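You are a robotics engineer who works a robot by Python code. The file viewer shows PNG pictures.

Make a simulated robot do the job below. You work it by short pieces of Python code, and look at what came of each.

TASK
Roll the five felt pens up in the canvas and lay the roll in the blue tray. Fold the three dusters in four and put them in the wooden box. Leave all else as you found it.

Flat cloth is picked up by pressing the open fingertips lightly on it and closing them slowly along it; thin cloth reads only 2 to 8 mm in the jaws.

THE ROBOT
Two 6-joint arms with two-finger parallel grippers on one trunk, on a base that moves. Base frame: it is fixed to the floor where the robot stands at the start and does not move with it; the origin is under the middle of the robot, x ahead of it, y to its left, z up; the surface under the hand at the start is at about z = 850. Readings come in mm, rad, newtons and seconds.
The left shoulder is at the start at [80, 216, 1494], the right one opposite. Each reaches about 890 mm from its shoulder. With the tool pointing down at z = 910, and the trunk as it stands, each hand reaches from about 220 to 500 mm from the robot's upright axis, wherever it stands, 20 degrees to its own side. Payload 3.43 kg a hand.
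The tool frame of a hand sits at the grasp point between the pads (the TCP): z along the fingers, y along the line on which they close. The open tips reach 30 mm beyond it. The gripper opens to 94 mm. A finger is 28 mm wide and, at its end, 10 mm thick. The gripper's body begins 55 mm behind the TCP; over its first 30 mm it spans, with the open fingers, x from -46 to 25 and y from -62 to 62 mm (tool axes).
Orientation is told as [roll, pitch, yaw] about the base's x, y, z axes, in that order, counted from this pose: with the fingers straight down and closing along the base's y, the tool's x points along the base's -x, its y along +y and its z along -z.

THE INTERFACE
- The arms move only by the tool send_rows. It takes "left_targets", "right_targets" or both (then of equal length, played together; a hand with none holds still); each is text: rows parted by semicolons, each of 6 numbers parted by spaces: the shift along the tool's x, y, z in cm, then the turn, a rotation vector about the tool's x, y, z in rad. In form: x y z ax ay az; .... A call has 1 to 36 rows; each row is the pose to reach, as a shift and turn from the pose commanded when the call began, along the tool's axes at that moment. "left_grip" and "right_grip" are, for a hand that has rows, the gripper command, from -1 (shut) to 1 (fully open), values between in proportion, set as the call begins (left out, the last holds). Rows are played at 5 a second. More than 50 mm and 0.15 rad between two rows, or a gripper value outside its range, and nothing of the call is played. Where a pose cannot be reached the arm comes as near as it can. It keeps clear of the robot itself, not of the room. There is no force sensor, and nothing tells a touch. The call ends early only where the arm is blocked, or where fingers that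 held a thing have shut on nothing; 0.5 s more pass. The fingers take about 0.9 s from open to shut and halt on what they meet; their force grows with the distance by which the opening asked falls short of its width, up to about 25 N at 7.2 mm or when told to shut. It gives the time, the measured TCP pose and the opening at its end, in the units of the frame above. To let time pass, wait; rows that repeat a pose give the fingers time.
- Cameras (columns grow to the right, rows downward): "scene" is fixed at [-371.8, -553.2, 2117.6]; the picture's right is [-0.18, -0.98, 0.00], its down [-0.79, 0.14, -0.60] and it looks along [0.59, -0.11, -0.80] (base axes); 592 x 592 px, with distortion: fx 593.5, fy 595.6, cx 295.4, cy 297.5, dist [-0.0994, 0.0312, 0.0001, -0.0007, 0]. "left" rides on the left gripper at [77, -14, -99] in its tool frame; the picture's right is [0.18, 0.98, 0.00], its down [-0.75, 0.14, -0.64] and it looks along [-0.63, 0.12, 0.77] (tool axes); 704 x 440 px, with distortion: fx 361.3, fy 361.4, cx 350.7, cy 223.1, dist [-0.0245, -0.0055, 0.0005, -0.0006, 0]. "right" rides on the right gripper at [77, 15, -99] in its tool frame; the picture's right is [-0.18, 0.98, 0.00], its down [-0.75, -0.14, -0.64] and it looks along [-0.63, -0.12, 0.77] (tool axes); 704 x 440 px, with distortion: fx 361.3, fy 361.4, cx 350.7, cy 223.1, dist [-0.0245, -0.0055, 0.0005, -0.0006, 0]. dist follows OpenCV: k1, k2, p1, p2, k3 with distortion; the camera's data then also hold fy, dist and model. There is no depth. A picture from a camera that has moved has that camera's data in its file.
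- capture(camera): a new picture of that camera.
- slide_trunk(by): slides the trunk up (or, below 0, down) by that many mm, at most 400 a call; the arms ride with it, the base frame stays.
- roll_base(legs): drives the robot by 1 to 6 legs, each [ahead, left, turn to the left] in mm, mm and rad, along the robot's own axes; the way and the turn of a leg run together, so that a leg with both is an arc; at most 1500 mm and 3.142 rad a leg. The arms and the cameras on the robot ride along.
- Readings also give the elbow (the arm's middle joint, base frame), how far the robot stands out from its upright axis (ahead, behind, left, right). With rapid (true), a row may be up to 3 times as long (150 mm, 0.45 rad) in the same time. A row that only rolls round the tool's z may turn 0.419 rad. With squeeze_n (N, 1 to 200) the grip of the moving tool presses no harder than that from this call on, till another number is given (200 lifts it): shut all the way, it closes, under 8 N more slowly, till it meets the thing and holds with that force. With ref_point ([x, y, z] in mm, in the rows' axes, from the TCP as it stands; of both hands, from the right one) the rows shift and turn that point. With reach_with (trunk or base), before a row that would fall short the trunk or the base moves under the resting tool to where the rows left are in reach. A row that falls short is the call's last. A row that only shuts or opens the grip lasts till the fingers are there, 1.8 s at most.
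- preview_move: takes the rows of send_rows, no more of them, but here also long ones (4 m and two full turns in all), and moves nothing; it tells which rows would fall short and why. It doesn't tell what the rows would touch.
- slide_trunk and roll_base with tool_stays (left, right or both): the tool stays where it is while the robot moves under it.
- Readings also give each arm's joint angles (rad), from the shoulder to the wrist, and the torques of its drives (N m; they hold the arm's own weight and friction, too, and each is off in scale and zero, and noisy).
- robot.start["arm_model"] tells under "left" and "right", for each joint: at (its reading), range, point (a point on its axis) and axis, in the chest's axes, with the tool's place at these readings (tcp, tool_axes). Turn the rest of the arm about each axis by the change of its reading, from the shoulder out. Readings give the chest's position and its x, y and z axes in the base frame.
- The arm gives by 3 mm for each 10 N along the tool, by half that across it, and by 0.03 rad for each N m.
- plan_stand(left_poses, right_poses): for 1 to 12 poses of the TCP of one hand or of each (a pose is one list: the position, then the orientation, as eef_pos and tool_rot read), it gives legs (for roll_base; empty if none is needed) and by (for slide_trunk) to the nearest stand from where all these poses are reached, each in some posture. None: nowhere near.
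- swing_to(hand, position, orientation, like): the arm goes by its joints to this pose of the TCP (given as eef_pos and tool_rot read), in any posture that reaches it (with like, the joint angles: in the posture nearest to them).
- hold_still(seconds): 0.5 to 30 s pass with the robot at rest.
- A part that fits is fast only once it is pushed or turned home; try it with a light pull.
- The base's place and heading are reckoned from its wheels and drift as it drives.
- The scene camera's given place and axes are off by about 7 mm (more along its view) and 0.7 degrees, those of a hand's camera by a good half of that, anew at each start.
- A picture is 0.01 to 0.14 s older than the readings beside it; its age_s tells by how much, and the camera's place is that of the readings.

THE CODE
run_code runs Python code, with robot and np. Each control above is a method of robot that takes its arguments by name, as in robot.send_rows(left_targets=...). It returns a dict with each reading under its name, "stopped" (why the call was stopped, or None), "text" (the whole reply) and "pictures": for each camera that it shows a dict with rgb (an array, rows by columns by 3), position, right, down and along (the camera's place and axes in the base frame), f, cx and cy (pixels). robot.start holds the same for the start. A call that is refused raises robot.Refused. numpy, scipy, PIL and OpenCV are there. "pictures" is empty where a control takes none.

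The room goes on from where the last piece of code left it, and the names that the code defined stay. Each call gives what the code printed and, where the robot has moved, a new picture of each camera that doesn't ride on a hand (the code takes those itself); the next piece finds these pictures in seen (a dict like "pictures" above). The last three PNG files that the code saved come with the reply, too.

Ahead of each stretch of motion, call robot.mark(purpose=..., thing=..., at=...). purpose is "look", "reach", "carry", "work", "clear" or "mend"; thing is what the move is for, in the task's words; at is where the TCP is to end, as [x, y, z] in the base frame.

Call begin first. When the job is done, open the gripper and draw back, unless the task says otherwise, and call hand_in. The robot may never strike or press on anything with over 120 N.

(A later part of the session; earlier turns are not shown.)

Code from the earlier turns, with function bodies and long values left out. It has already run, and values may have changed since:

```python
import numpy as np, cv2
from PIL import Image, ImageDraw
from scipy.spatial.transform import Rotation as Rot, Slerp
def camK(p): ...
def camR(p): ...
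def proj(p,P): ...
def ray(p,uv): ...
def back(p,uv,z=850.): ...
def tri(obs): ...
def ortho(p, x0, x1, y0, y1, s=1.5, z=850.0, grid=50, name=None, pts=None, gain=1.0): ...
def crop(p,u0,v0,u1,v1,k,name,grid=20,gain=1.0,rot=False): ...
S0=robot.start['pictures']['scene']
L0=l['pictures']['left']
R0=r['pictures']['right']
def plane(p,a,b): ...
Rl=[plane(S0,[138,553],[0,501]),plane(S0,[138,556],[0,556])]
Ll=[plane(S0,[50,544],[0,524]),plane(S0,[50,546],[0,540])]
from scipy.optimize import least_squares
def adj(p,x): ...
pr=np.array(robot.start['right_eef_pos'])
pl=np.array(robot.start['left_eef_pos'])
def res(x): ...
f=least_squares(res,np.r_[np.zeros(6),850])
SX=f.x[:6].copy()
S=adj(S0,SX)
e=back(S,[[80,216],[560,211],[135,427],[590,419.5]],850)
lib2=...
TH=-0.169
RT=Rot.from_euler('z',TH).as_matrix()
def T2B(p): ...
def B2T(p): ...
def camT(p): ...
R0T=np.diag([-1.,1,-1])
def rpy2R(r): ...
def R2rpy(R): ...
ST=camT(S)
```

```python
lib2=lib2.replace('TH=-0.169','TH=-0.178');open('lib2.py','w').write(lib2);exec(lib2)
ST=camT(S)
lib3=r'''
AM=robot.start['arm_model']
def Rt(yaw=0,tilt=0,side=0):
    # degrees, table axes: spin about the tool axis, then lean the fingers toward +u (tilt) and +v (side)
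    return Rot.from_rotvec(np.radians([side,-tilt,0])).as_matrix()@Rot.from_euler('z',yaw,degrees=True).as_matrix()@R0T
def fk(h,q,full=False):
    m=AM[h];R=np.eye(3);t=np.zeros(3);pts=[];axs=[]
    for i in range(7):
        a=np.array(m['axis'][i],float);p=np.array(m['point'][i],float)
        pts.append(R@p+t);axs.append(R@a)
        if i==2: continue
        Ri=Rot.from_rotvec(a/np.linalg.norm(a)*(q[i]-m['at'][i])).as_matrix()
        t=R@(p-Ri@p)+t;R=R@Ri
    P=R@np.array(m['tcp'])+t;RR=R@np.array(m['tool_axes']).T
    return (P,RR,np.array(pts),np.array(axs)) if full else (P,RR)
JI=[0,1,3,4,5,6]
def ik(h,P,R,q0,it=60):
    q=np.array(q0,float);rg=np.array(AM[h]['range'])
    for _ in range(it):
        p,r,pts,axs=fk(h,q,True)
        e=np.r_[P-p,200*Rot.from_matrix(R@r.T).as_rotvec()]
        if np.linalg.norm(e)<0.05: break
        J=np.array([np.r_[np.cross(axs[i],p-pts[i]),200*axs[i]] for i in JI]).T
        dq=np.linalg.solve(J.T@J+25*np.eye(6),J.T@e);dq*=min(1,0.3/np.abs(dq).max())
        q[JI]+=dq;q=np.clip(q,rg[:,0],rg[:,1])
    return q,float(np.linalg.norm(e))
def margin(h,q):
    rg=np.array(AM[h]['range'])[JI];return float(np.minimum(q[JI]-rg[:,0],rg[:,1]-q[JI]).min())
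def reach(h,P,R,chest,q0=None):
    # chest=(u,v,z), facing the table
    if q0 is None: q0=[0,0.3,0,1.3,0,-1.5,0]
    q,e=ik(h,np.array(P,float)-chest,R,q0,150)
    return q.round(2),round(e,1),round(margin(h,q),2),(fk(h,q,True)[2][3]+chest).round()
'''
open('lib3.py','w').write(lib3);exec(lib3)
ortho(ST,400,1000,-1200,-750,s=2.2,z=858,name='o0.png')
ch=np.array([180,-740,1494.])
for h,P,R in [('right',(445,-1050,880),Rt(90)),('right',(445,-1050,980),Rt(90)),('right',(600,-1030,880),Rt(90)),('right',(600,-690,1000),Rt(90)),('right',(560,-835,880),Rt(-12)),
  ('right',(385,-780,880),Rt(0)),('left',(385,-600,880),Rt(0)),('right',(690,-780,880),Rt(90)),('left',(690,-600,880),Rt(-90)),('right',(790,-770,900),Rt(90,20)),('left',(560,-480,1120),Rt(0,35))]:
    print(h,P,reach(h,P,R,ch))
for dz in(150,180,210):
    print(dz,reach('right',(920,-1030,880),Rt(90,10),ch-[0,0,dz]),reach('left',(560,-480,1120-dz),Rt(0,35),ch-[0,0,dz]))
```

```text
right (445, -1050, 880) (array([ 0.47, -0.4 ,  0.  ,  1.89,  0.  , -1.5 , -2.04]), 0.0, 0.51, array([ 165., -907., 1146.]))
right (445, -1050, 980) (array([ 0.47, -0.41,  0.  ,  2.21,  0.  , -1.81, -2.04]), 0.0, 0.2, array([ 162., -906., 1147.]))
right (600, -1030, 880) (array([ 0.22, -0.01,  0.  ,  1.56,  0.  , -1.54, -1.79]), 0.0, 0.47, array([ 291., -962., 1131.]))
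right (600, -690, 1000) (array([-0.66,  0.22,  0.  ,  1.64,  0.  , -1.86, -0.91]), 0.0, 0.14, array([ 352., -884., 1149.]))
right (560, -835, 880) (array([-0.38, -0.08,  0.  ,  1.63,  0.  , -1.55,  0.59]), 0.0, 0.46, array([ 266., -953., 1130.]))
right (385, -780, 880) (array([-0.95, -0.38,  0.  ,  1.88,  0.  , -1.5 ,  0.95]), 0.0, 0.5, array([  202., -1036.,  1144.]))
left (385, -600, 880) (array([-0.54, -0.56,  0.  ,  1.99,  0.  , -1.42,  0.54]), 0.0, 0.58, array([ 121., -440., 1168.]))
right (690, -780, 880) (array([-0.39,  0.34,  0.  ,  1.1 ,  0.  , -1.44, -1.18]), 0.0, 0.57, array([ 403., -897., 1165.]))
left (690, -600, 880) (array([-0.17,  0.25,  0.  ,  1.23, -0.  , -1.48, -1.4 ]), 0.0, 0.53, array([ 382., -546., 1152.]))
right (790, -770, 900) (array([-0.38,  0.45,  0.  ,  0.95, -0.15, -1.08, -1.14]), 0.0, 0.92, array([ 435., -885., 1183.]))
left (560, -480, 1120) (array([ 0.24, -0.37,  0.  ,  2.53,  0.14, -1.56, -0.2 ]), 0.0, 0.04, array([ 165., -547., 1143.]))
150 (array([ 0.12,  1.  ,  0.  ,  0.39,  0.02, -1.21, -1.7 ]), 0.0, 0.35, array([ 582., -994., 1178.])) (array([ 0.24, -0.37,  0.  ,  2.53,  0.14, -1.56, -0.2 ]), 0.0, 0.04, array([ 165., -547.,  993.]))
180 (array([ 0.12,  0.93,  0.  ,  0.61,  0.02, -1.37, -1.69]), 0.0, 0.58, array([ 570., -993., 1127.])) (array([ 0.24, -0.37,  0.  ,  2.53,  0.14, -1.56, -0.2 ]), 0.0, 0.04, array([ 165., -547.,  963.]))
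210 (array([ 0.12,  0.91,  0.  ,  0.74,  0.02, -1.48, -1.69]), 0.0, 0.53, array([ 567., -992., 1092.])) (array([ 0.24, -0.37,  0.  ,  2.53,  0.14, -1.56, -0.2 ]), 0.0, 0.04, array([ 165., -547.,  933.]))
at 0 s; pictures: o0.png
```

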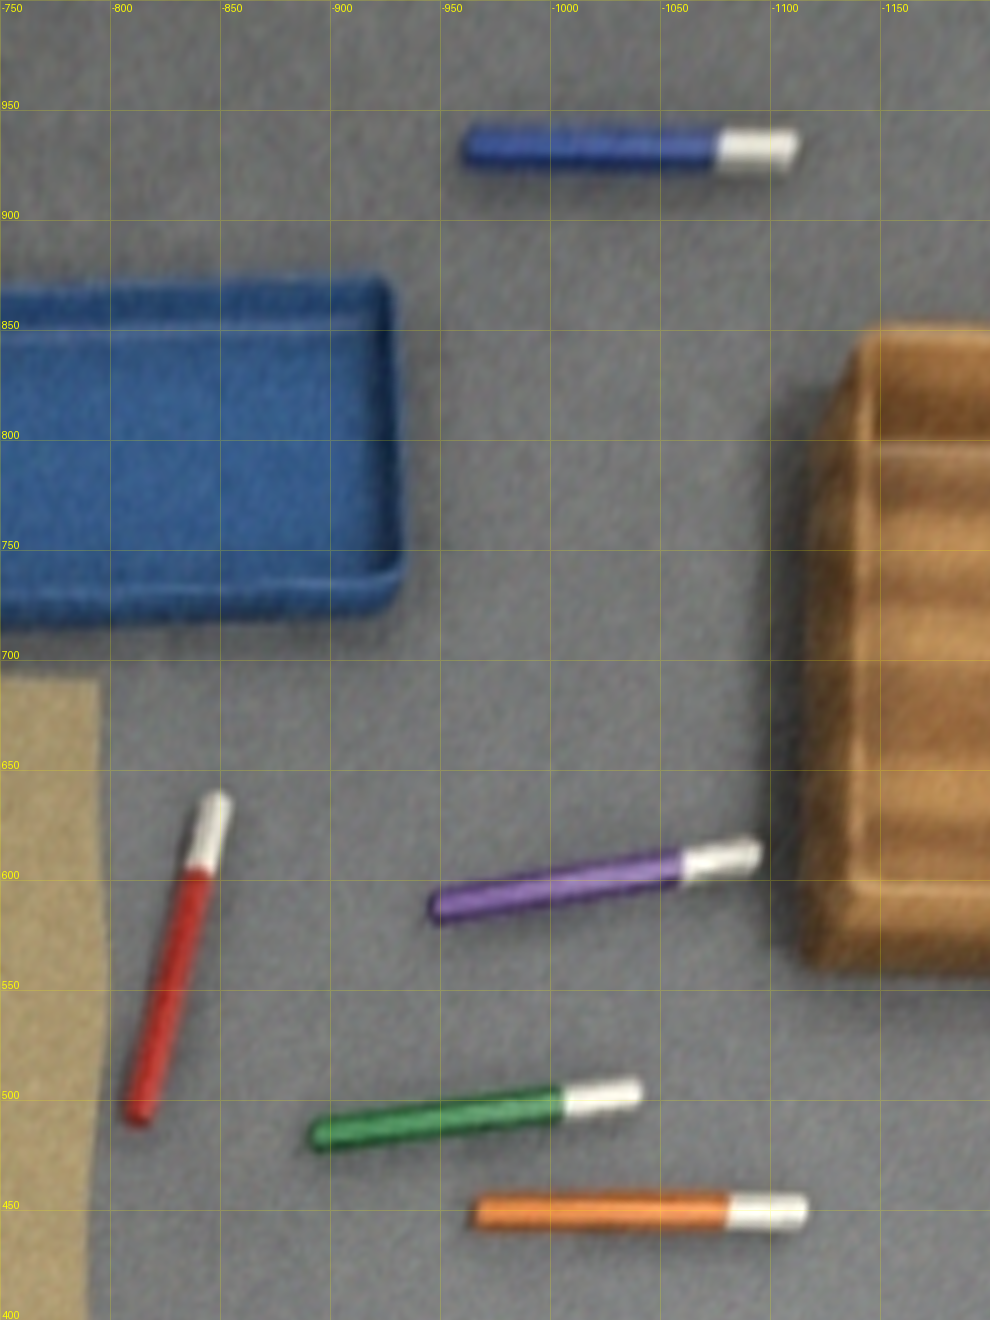

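```python
lib4=r'''
ST8={}   # last readings
CMD={}   # commanded TCP poses in table axes
def meas(h,r=None):
    r=r or ST8
    return B2T(r[h+'_eef_pos']),RT.T@rpy2R(r[h+'_tool_rot'])
def upd(r,sync=False):
    for k,v in r.items():
        if k not in('pictures',): ST8[k]=v
    if sync:
        for h in('left','right'): CMD[h]=meas(h)
    return r
def chestT():
    return B2T(ST8['chest position']),RT.T@np.array(ST8['chest axes']).T
def show(hs=('left','right')):
    for h in hs:
        p,R=meas(h);c,C=CMD[h]
        print(h,'at',p.round(1),'err',(p-c).round(1),Rot.from_matrix(R@C.T).as_rotvec().round(3),'w',ST8[h+'_grip_width'],'q',np.round(ST8[h+'_joint angles'],2))
    print('t',ST8['clock'],'stopped',ST8['stopped'],'chest',chestT()[0].round(1))
def mark(purpose,thing,at): robot.mark(purpose=purpose,thing=thing,at=[float(a) for a in T2B(at).round()])
PICS=[]
HC={'left':np.zeros(6),'right':np.zeros(6)}  # correction of each hand camera in tool axes
def fixcam(p):
    h=p['hand'];x=HC[h];Rtool=p['toolR'];D=Rtool@Rot.from_rotvec(x[:3]).as_matrix()@Rtool.T
    q=dict(p);raw=p['raw']
    for k in('right','down','along'): q[k]=D@raw[k]
    q['position']=raw['position']+Rtool@x[3:6];return q
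def wrapcam(h,pic,r):
    p=camT(pic);p['raw']={k:p[k] for k in('right','down','along','position')}
    p['hand']=h;p['toolP'],p['toolR']=meas(h,r);p['id']=len(PICS);PICS.append(p);return fixcam(p)
def cap(h):
    r=robot.capture(camera=h)
    if h=='scene': return camT(adj(r['pictures']['scene'],SX))
    return wrapcam(h,r['pictures'][h],r if h+'_eef_pos' in r else ST8)
def save(p,name,k=1.5,rot=True,gain=1.2):
    im=p['rgb'][::-1,::-1] if rot else p['rgb']
    im=cv2.resize(np.ascontiguousarray(im),None,fx=k,fy=k,interpolation=cv2.INTER_CUBIC)
    Image.fromarray(np.clip(im*float(gain),0,255).astype(np.uint8)).save(name)
'''
open('lib4.py','w').write(lib4);exec(lib4)
upd(robot.start,True)
L0T=wrapcam('left',L0,robot.start);R0c=wrapcam('right',R0,robot.start)
mark('reach','felt pens',(485,-1178,1028))
r=upd(robot.roll_base(legs=[[0,-150,-0.178],[160,-590,0]]),True)
print(r['text']);show()
a=cap('left');b=cap('right')
save(a,'l.png');save(b,'r.png')
```

```text
clock: 5.0
left_eef_pos: [553.5, -884.0, 1039.1]
left_tool_rot: [-0.002, 0.0, -0.175]
left_grip_width: 94.0
left_joint angles: [-0.52, 0.49, 0.0, 1.36, 0.0, -1.852, 0.52]
left_joint torques: [-0.29, 16.29, 0.31, 5.1, 0.23, 0.11, 0.18]
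left_elbow: [311.0, -684.0, 1192.0]
right_eef_pos: [263.0, -1234.9, 1028.9]
right_tool_rot: [-0.005, -0.005, -0.174]
right_grip_width: 94.0
right_joint angles: [0.782, -0.068, 0.0, 2.082, 0.002, -2.009, -0.78]
right_joint torques: [-0.87, 7.68, -0.17, 7.35, -0.04, 0.23, 0.06]
right_elbow: [88.0, -988.0, 1129.9]
trunk travel left (down, up): [-826.0, 14.0]
robot x, y, heading: [43.0, -752.8, -0.171]
stands out: [580.0, 360.0, 370.0, 500.0]
chest position: [38.9, -749.8, 1494.1]
chest axes: [[0.9849, -0.173, 0.0005], [0.173, 0.9849, -0.0015], [-0.0002, 0.0015, 1.0]]
left at [ 701.3 -772.  1039.1] err [0. 0. 0.] [0. 0. 0.] w 94.0 q [-0.52  0.49  0.    1.36  0.   -1.85  0.52]
right at [  477.5 -1168.8  1028.9] err [0. 0. 0.] [0. 0. 0.] w 94.0 q [ 0.78 -0.07  0.    2.08  0.   -2.01 -0.78]
t 5.0 stopped None chest [ 171.  -731.1 1494.1]
at 5 s; pictures: scene, l.png, r.png
```

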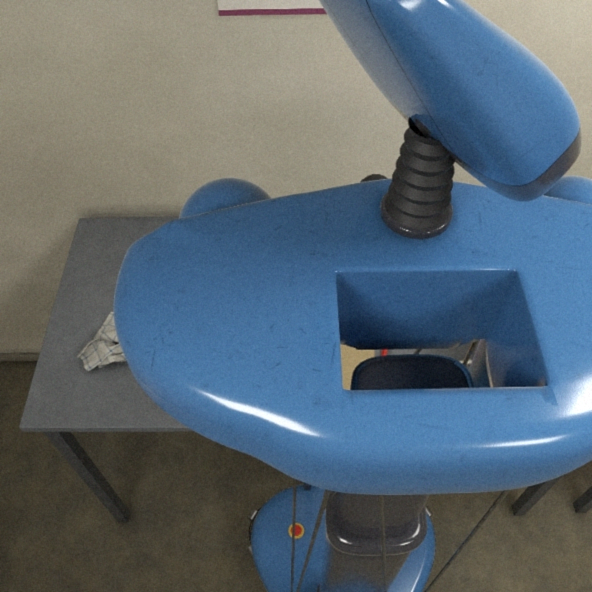

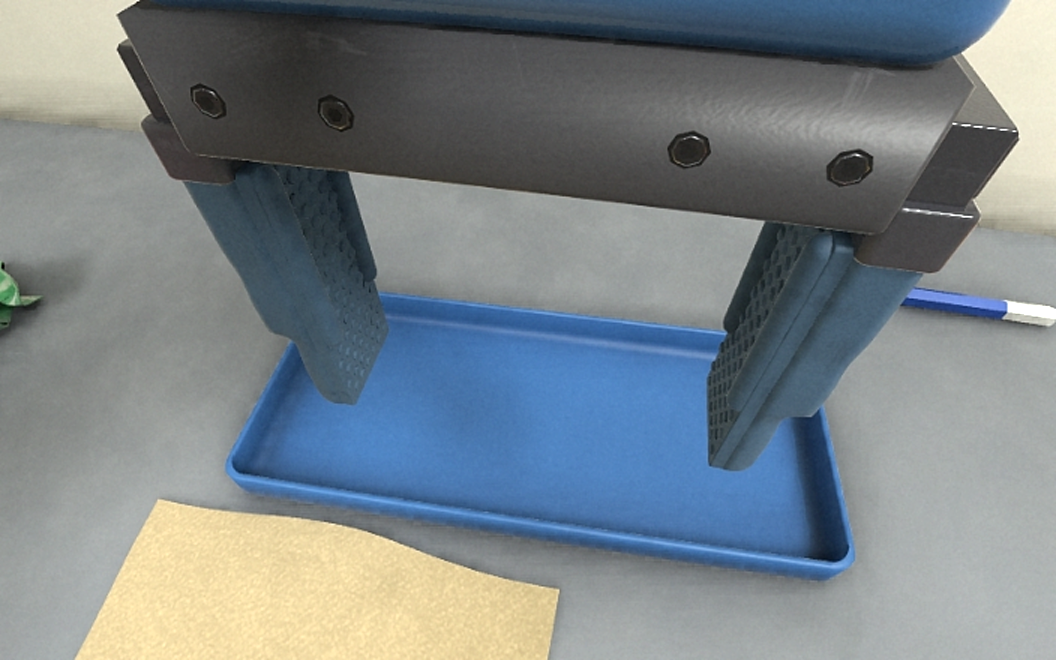

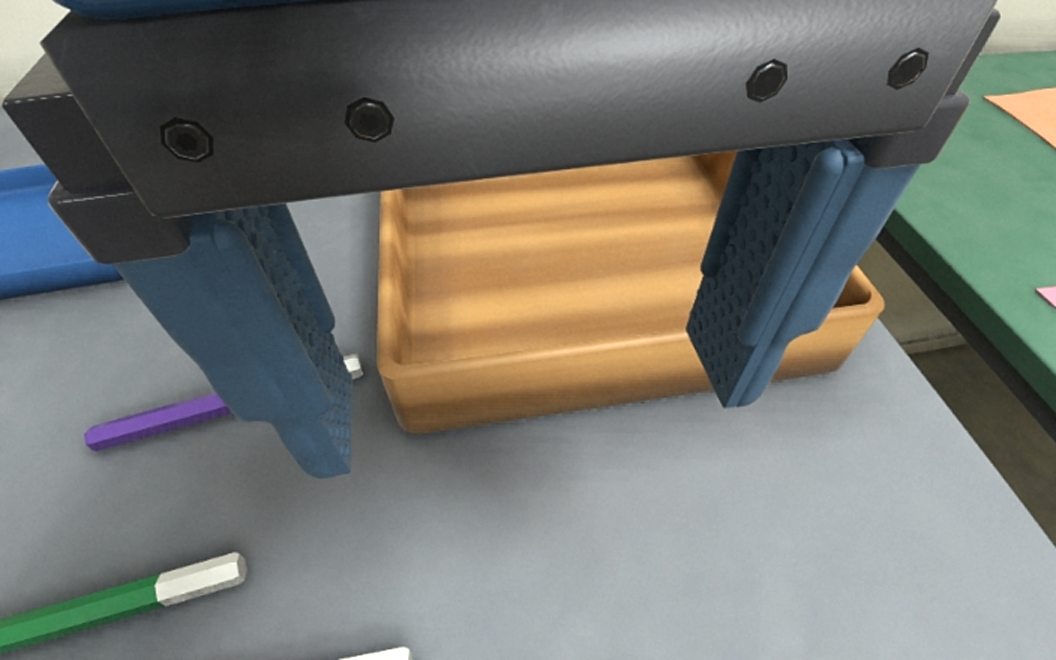

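```python
ortho(a,600,1060,-1180,-380,s=1.5,name='o0.png')
ortho(b,400,860,-1480,-860,s=1.5,z=858,name='o1.png')
```

```text
at 5 s; pictures: o0.png, o1.png
```

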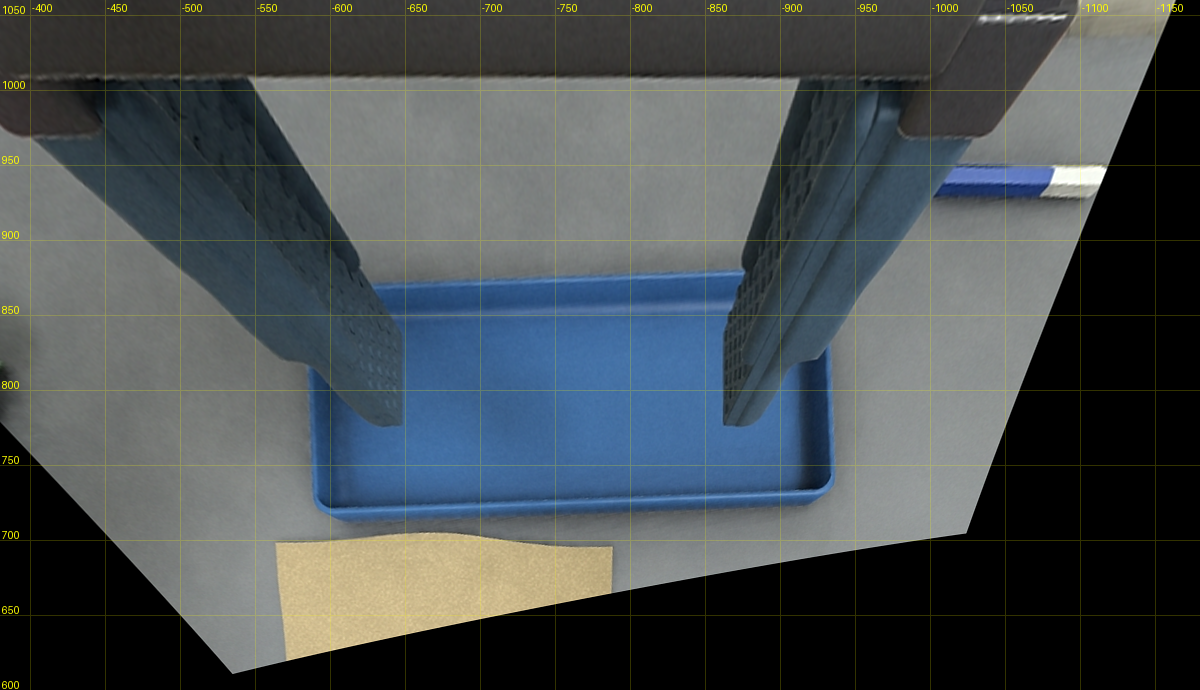

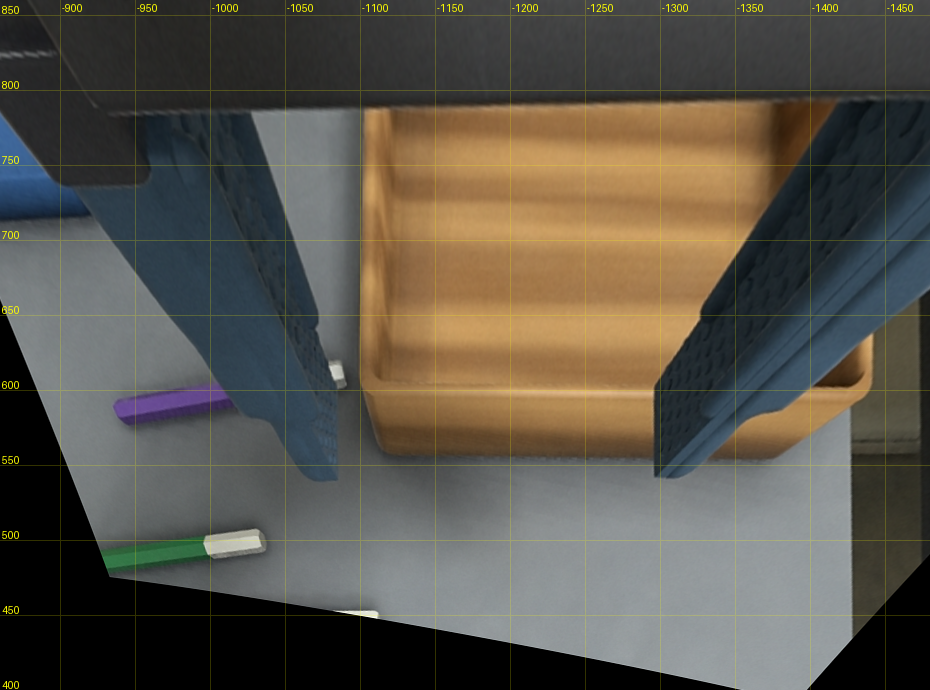

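```python
lib5=r'''
def G(w): return float(np.clip(w/47.-1,-1,1))
def dense(start,wps,blend=40):
    # rounded polyline through the poses; gives dense positions and rotations
    P=[np.array(start[0],float)]+[np.array(w[0],float) for w in wps]
    Rs=[start[1]]
    for w in wps: Rs.append(Rs[-1] if (len(w)<2 or w[1] is None) else w[1])
    n=len(P);sl=Slerp(np.arange(n),Rot.from_matrix(np.array(Rs)))
    X=np.c_[np.array(P),np.arange(n)];out=[X[0]];cur=X[0]
    for i in range(1,n):
        if i<n-1 and blend>0:
            l0=np.linalg.norm(P[i]-P[i-1]);l1=np.linalg.norm(P[i+1]-P[i])
            f0=min(.5 if i>1 else .7,blend/max(l0,1e-6));f1=min(.5 if i<n-2 else .7,blend/max(l1,1e-6))
            A=X[i]+(X[i-1]-X[i])*f0;B=X[i]+(X[i+1]-X[i])*f1
            for t in np.linspace(0,1,25)[1:]: out.append(cur+(A-cur)*t)
            for t in np.linspace(0,1,25)[1:]: out.append((1-t)**2*A+2*t*(1-t)*X[i]+t*t*B)
            cur=B
        else:
            for t in np.linspace(0,1,25)[1:]: out.append(cur+(X[i]-cur)*t)
            cur=X[i]
    out=np.array(out);return out[:,:3],np.clip(out[:,3],0,n-1),sl
def profile(N):
    w=np.ones(N)
    if N>=4: w[0]=.55;w[-1]=.4;w[-2]=.8
    elif N>=2: w[-1]=.6
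    return np.cumsum(w)/w.sum()
def plan(paths,step=44,rstep=.135,blend=40,n=None,sync=False):
    D={};need=1
    for h,w in paths.items():
        P,s,sl=dense(CMD[h],w,blend);R=sl(s)
        c=np.maximum(np.linalg.norm(np.diff(P,axis=0),axis=1)/step,(R[1:]*R[:-1].inv()).magnitude()/rstep)+1e-9
        D[h]=[P,s,sl,c]
    if sync:
        cm=np.max([d[3] for d in D.values()],0)
        for d in D.values(): d[3]=cm
    for d in D.values():
        d[3]=np.r_[0,np.cumsum(d[3])];N=1
        while np.diff(np.r_[0,profile(N)]).max()*d[3][-1]>1: N+=1
        need=max(need,N)
    N=max(need,n or 0);out={}
    for h,(P,s,sl,c) in D.items():
        t=profile(N)*c[-1]
        out[h]=list(zip(np.stack([np.interp(t,c,P[:,k]) for k in range(3)],1),sl(np.interp(t,c,s)).as_matrix()))
    return out
def check(rows,verbose=False):
    cp,cR=chestT();ok=True
    for h,rw in rows.items():
        q=np.array(ST8[h+'_joint angles']);worst=9;jump=0
        for i,(p,R) in enumerate(rw):
            q2,e=ik(h,cR.T@(p-cp),cR.T@R,q);jump=max(jump,np.abs(q2-q).max());q=q2;worst=min(worst,margin(h,q))
            if e>2: print('UNREACHABLE',h,i,p.round(),q.round(2),round(e,1));ok=False;break
        if verbose or jump>.45: print(h,len(rw),'rows; margin',round(worst,2),'jump',round(jump,2),'end',q.round(2))
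    return ok
def play(rows,grip={},force=False,**kw):
    if not force and not check(rows): raise RuntimeError('unreachable')
    N=len(next(iter(rows.values())))
    for k in range(0,N,36):
        args=dict(kw)
        for h,rw in rows.items():
            p0,R0_=CMD[h]
            args[h+'_targets']='; '.join(' '.join('%.4f'%x for x in np.r_[R0_.T@(p-p0)/10,Rot.from_matrix(R0_.T@R).as_rotvec()]) for p,R in rw[k:k+36])
            if h in grip and k==0: args[h+'_grip']=G(grip[h])
        r=upd(robot.send_rows(**args))
        for h,rw in rows.items(): CMD[h]=rw[k:k+36][-1]
        if r['stopped']:
            print('STOPPED',r['stopped']);print(r['text'][:400])
            for h in rows: CMD[h]=meas(h)
            return r
        extra=[l for l in r['text'].split('\n') if l and l.split(':')[0] not in r]
        if extra: print(extra)
    return r
def go(left=None,right=None,lg=None,rg=None,hold=0,step=44,rstep=.135,blend=40,n=None,sync=False,**kw):
    paths={h:w for h,w in(('left',left),('right',right)) if w is not None}
    rows=plan(paths,step,rstep,blend,n,sync)
    for h in rows: rows[h]+= [rows[h][-1]]*hold
    return play(rows,{h:g for h,g in(('left',lg),('right',rg)) if g is not None},**kw)
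def jaw(lg=None,rg=None,n=1,**kw):
    g={h:w for h,w in(('left',lg),('right',rg)) if w is not None}
    return play({h:[CMD[h]]*n for h in g},g,force=True,**kw)
'''
open('lib5.py','w').write(lib5);exec(lib5)
mark('reach','red felt pen',(564,-825,950))
go(left=[((564,-825,950),Rt(-14.4))],right=[((455,-1090,985),Rt(50)),((449,-1034,950),Rt(90.4))],lg=38,rg=40,force=True);show()
a1=cap('left');b1=cap('right')
save(a1,'l.png',rot=False);save(b1,'r.png',rot=False)
```

```text
left at [ 613.2 -807.3  981.8] err [49.2 17.7 31.8] [ 0.004 -0.004  0.092] w 38.4 q [-0.68  0.31  0.    1.46 -0.   -1.77  0.52]
right at [  457.6 -1093.9   984.8] err [  8.6 -59.9  34.8] [ 0.     0.    -0.702] w 40.3 q [ 0.62 -0.28  0.    2.14  0.   -1.86 -1.49]
t 7.5 stopped None chest [ 172.  -733.8 1494.1]
at 8 s; pictures: scene, l.png, r.png
```

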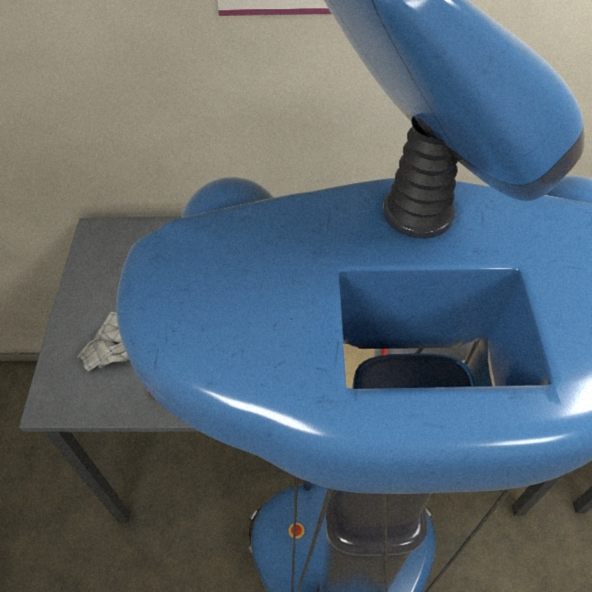

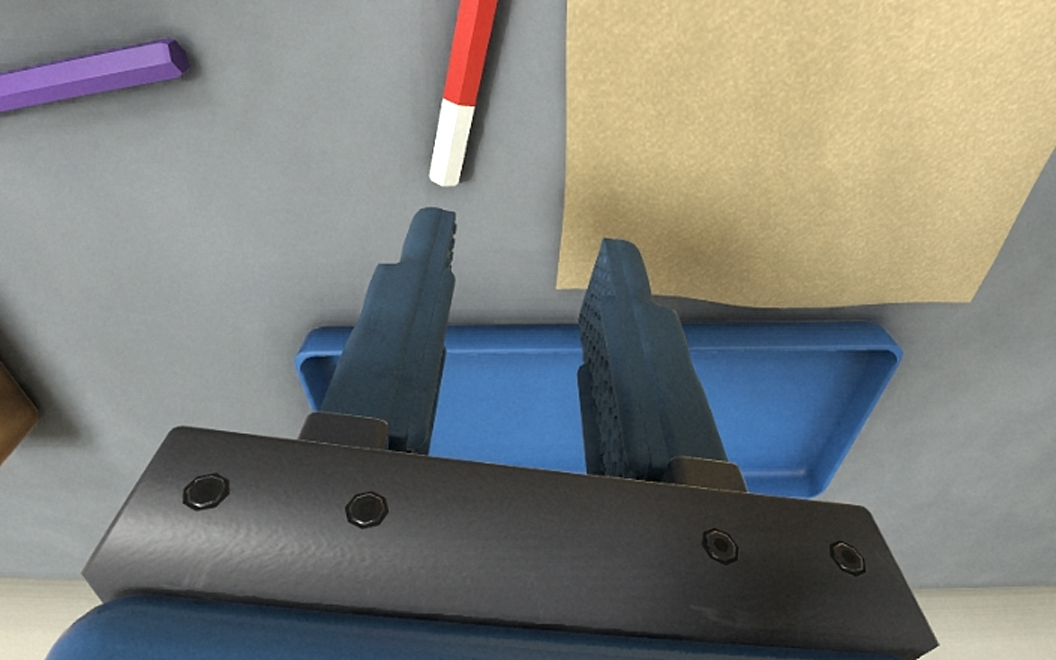

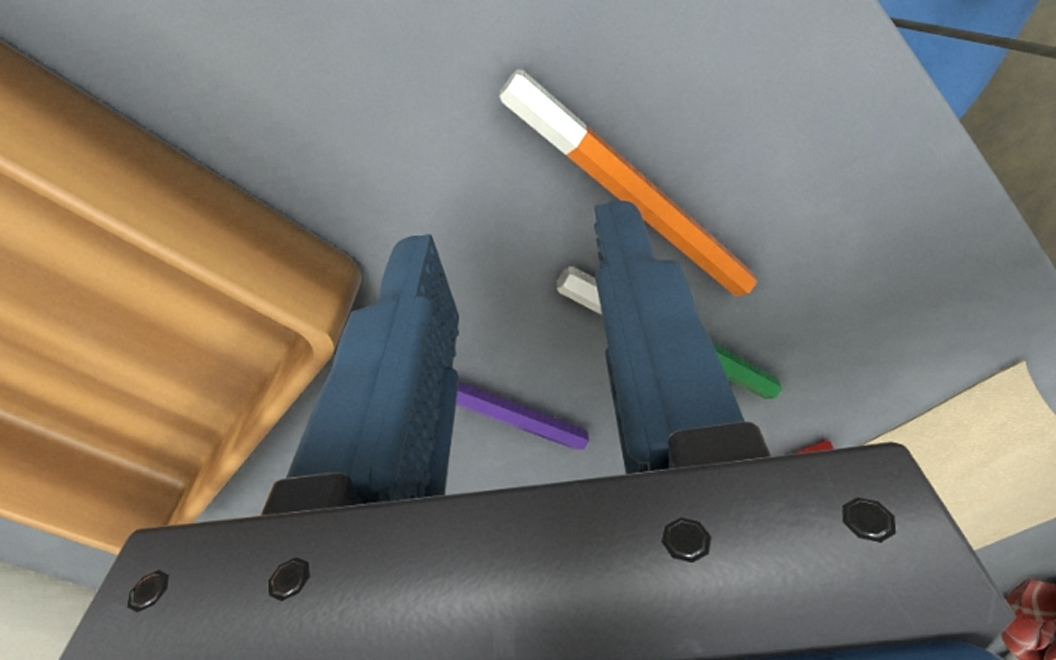

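```python
print(ST8['text']);print([k for k in ST8])
```

```text
clock: 7.5
left_eef_pos: [460.6, -903.1, 981.8]
left_tool_rot: [0.005, -0.003, -0.337]
left_grip_width: 38.4
left_joint angles: [-0.681, 0.307, 0.0, 1.464, -0.005, -1.772, 0.517]
left_joint torques: [0.5, 13.12, -0.51, 5.28, 0.17, -0.03, 0.19]
left_elbow: [251.0, -662.9, 1160.0]
right_eef_pos: [256.7, -1157.6, 984.8]
right_tool_rot: [0.0, 0.0, 0.698]
right_grip_width: 40.3
right_joint angles: [0.62, -0.279, 0.0, 2.136, 0.0, -1.859, -1.492]
right_joint torques: [-0.81, 4.9, -0.21, 7.49, 0.03, 0.14, 0.02]
right_elbow: [36.0, -933.0, 1136.0]
right hand out of reach, approached as far as the arm can: row 8 (row 8: the arm would meet the robot's body; short by 14.0 mm and 0.14 rad)
left joints allow a turn about the tool's z of: [3.491, -2.443]
right joints allow a turn about the tool's z of: [4.363, -1.396]
trunk travel left (down, up): [-826.0, 14.0]
robot x, y, heading: [39.3, -754.1, -0.176]
stands out: [490.0, 360.0, 370.0, 440.0]
chest position: [39.3, -752.7, 1494.1]
chest axes: [[0.9849, -0.1732, -0.0001], [0.1732, 0.9849, 0.0001], [0.0, -0.0001, 1.0]]
['stopped', 'text', 'clock', 'left_eef_pos', 'left_tool_rot', 'left_grip_width', 'left_joint angles', 'left_joint torques', 'left_elbow', 'right_eef_pos', 'right_tool_rot', 'right_grip_width', 'right_joint angles', 'right_joint torques', 'right_elbow', 'trunk travel left (down, up)', 'robot x, y, heading', 'stands out', 'chest position', 'chest axes', 'arm_model', 'right hand out of reach, approached as far as the arm can', "left joints allow a turn about the tool's z of", "right joints allow a turn about the tool's z of"]
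at 8 s; pictures: none, as the robot has not moved
```

```python
upd({},True)
lib6=r'''
def rowtext(h,rw):
    p0,R0_=CMD[h]
    return '; '.join(' '.join('%.4f'%x for x in np.r_[R0_.T@(np.array(p,float)-p0)/10,Rot.from_matrix(R0_.T@R).as_rotvec()]) for p,R in rw)
def pv(**rows):
    return robot.preview_move(**{h+'_targets':rowtext(h,rw) for h,rw in rows.items()})['text']
'''
exec(lib6)
print(pv(right=[((449,-1034,950),Rt(90))]))
print(pv(right=[((494,-960,950),Rt(97)),((494,-960,880),Rt(97))]))
print(pv(right=[((600,-1015,950),Rt(97)),((600,-1015,880),Rt(97))]))
print(pv(left=[((600,-600,1000),Rt(0)),((385,-595,900),Rt(0))]))
```

```text
right hand would fall short: row 1 (row 1: the arm would meet the robot's body; short by 70.0 mm and 0.698 rad; the last pose is in reach with the trunk moved by -50.0 mm; with reach_with the robot looks for a place from which the rows are in reach)
every row is in reach
every row is in reach
every row is in reach
at 8 s; pictures: scene
```

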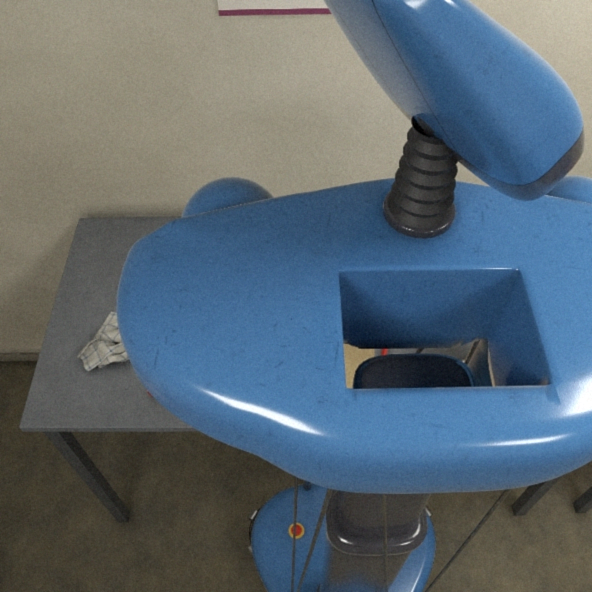

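```python
for sd in(0,-8,-15):
    print(sd,pv(right=[((452,-1060,960),Rt(75,0,sd)),((449,-1034,930),Rt(90,0,sd)),((449,-1034,882),Rt(90,0,sd))]))
print(pv(right=[((494,-960,950),Rt(97)),((385,-770,900),Rt(0))]))
print(pv(right=[((494,-960,950),Rt(97)),((385,-770,900),Rt(90))]))
ortho(a1,520,760,-1000,-540,s=2.5,z=858,name='o0.png')
ortho(b1,380,660,-1160,-760,s=2.5,z=858,name='o1.png')
```

```text
0 right hand would fall short: row 1, 2, 3 (row 1: the arm would meet the robot's body; short by 42.0 mm and 0.436 rad; another posture of the arm reaches the last pose; with reach_with the robot looks for a place from which the rows are in reach)
-8 right hand would fall short: row 1, 2, 3 (row 1: the arm would meet the robot's body; short by 42.0 mm and 0.471 rad; another posture of the arm reaches the last pose; with reach_with the robot looks for a place from which the rows are in reach)
-15 right hand would fall short: row 1, 2, 3 (row 1: the arm would meet the robot's body; short by 42.0 mm and 0.506 rad; another posture of the arm reaches the last pose; with reach_with the robot looks for a place from which the rows are in reach)
every row is in reach
every row is in reach
at 8 s; pictures: scene, o0.png, o1.png
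```

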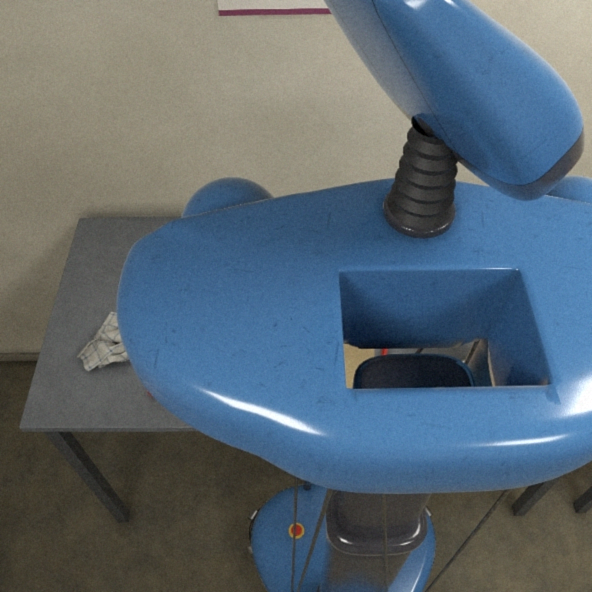

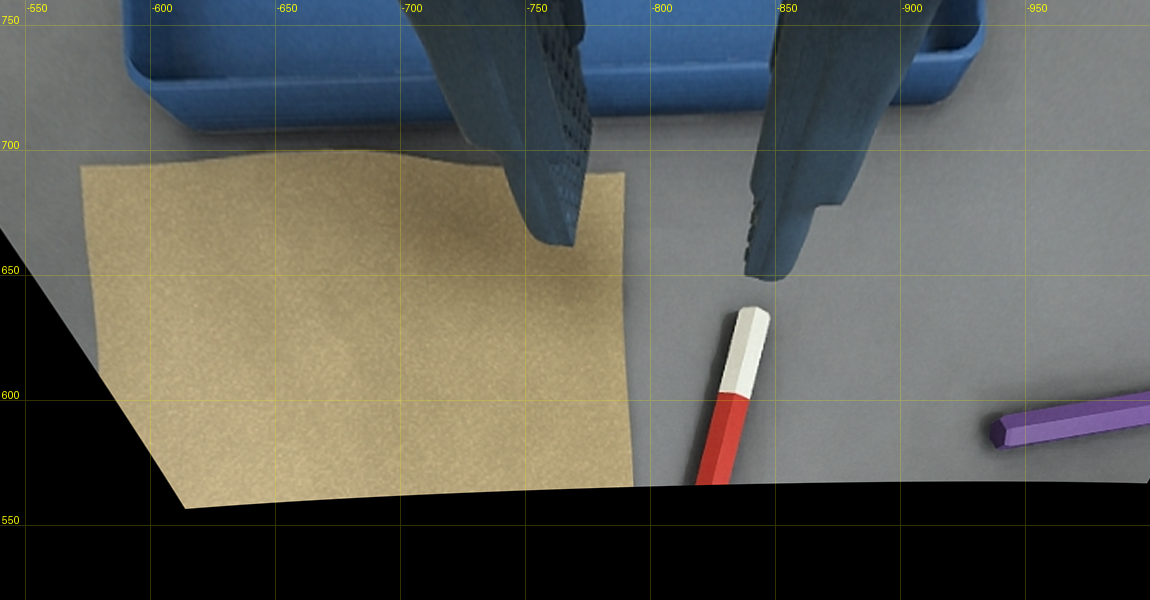

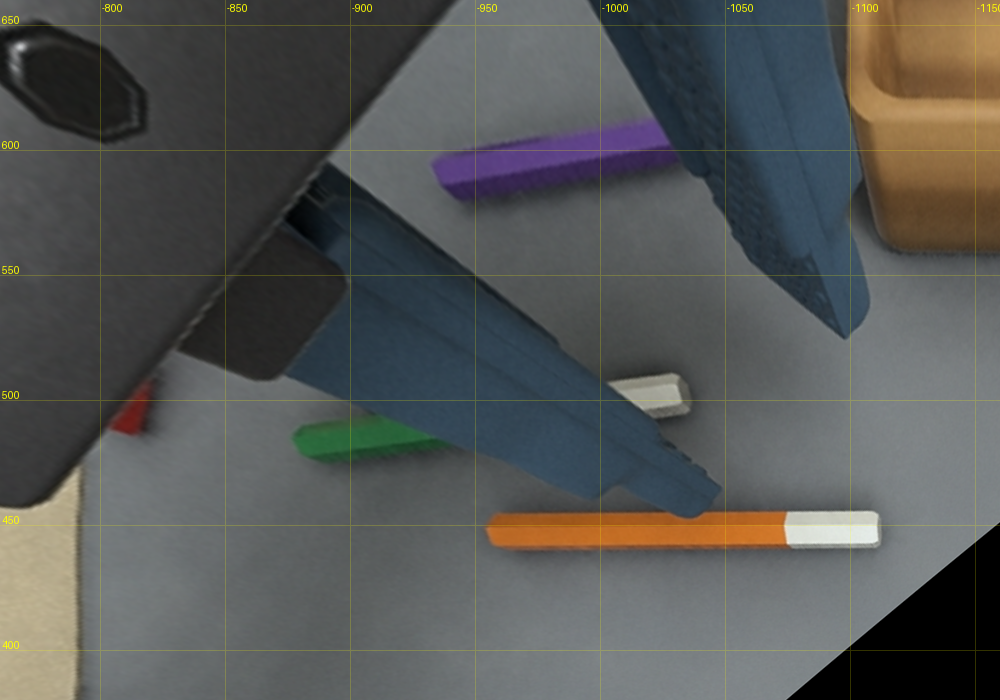

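```python
lib6+=r'''
def play(rows,grip={},force=False,**kw):
    if not force and not check(rows): raise RuntimeError('unreachable')
    N=len(next(iter(rows.values())))
    for k in range(0,N,36):
        args={h+'_targets':rowtext(h,rw[k:k+36]) for h,rw in rows.items()}
        if not force:
            t=robot.preview_move(**args)['text']
            if 'fall short' in t: raise RuntimeError(t)
        args.update(kw)
        for h in rows:
            if h in grip and k==0: args[h+'_grip']=G(grip[h])
        r=robot.send_rows(**args);upd(r)
        for h,rw in rows.items(): CMD[h]=rw[k:k+36][-1]
        odd=[l for l in r['text'].split('\n') if l and l.split(':')[0] not in robot.start and 'joints allow' not in l]
        if odd: print('NOTE',odd)
        if r['stopped'] or 'out of reach' in r['text']:
            for h in rows: CMD[h]=meas(h)
            raise RuntimeError('ended early: %s'%r['stopped'])
    return r
'''
open('lib6.py','w').write(lib6);exec(lib6)
mark('reach','red and purple felt pens',(564,-824,915))
go(left=[((564,-824,915),Rt(-13.9))],right=[((560,-1040,975),Rt(80)),((599.5,-1014,915),Rt(98.8))]);show()
a2=cap('left');b2=cap('right')
save(a2,'l.png',rot=False);save(b2,'r.png',rot=False)
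```

```text
left at [ 564.1 -823.9  915.3] err [0.1 0.1 0.3] [-0.001  0.002 -0.   ] w 38.4 q [-0.78  0.23  0.    1.36  0.   -1.6   0.53]
right at [  599.  -1013.    914.9] err [-0.5  1.  -0.1] [ 0.002 -0.002  0.006] w 40.3 q [ 0.19 -0.01  0.    1.66  0.   -1.65 -1.91]
t 9.6 stopped None chest [ 172.  -733.7 1494.1]
at 10 s; pictures: scene, l.png, r.png
```

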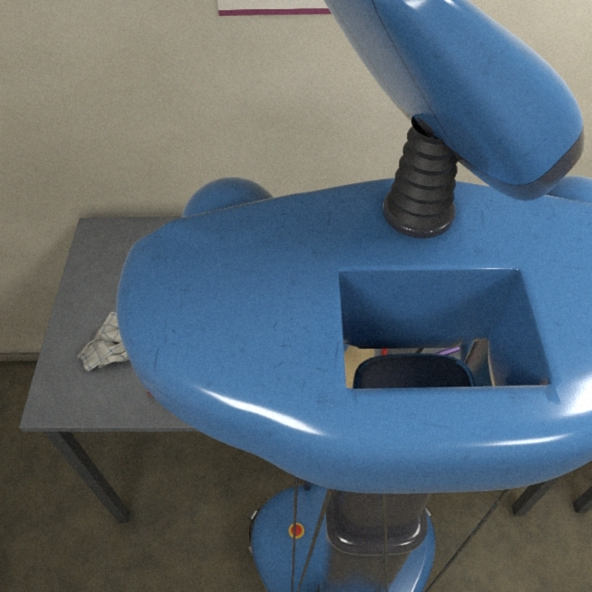

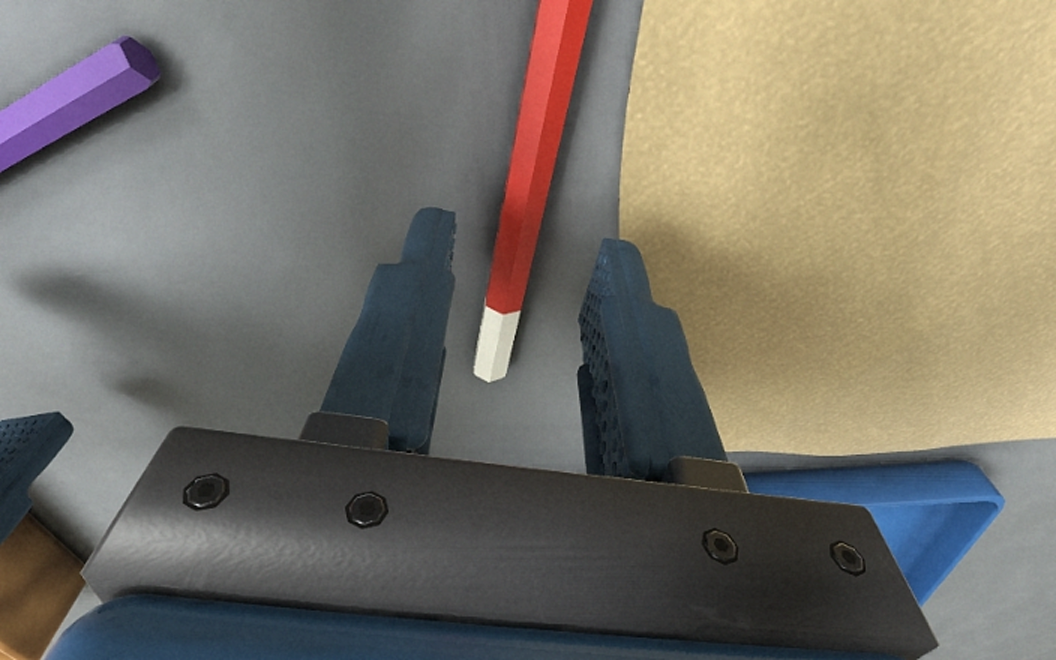

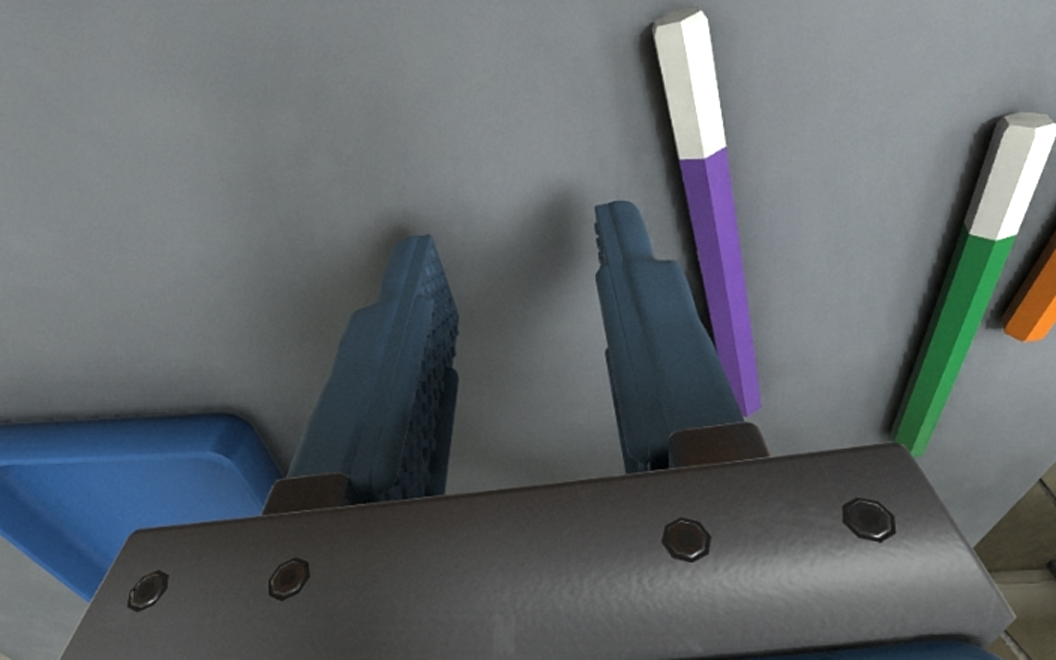

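```python
ortho(a2,460,720,-1060,-700,s=2.5,z=858,name='o0.png')
ortho(b2,420,720,-1140,-780,s=2.5,z=858,name='o1.png')
print(b2['position'],b2['age_s'],b2['toolP'])
```

```text
[  597.71704234 -1092.12308706  1012.8       ] 0.037 [  599.03532436 -1013.04014242   914.9       ]
at 10 s; pictures: o0.png, o1.png
```

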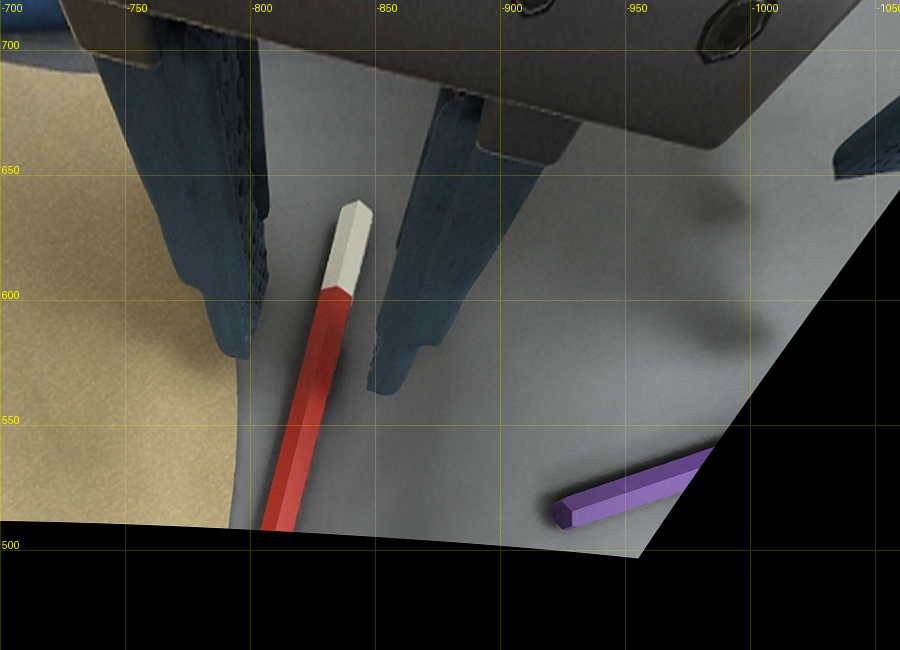

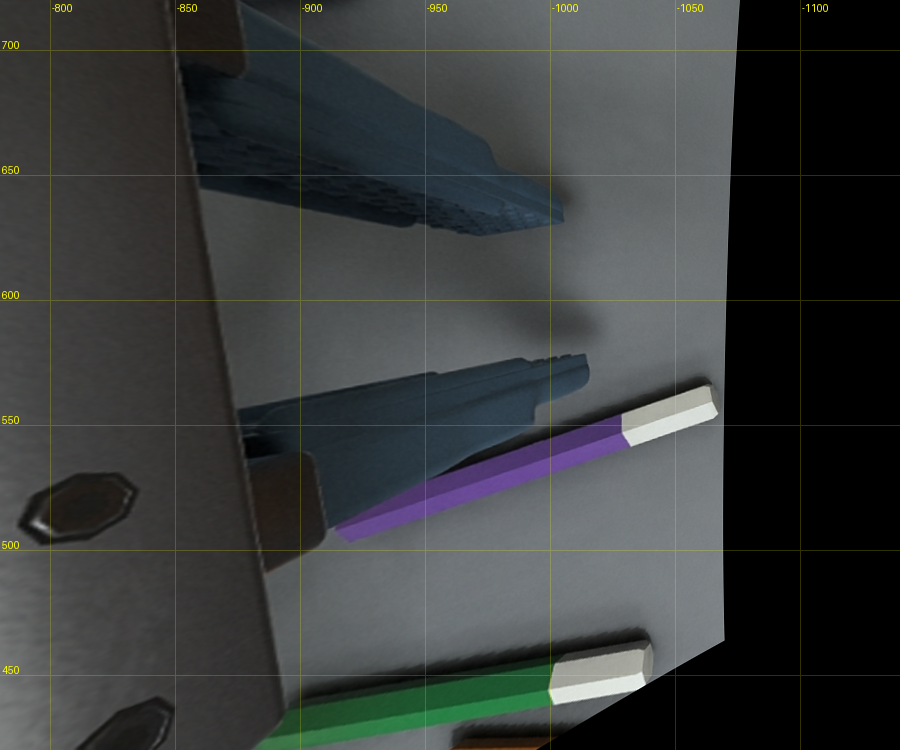

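```python
mark('reach','red and purple felt pens',(535,-995,905))
go(left=[((564,-823.5,882),Rt(-13.9))],right=[((545,-998,915),Rt(107)),((535,-995,903),Rt(109.3))]);show()
a3=cap('left');b3=cap('right')
save(a3,'l.png',k=1,rot=False);save(b3,'r.png',rot=False)
ortho(b3,380,640,-1100,-800,s=2.5,z=858,name='o1.png',pts=[CMD['right'][0]])
```

```text
left at [ 564.6 -823.9  882.9] err [ 0.6 -0.4  0.9] [-0.001  0.003 -0.   ] w 38.4 q [-0.78  0.25  0.    1.24  0.   -1.49  0.53]
right at [ 534.2 -994.8  902.8] err [-0.8  0.2 -0.2] [ 0.001 -0.002  0.001] w 40.3 q [ 0.17 -0.2   0.    1.81  0.   -1.61 -2.07]
t 11.5 stopped None chest [ 172.5 -733.9 1494.1]
at 11 s; pictures: scene, l.png, r.png, o1.png
```

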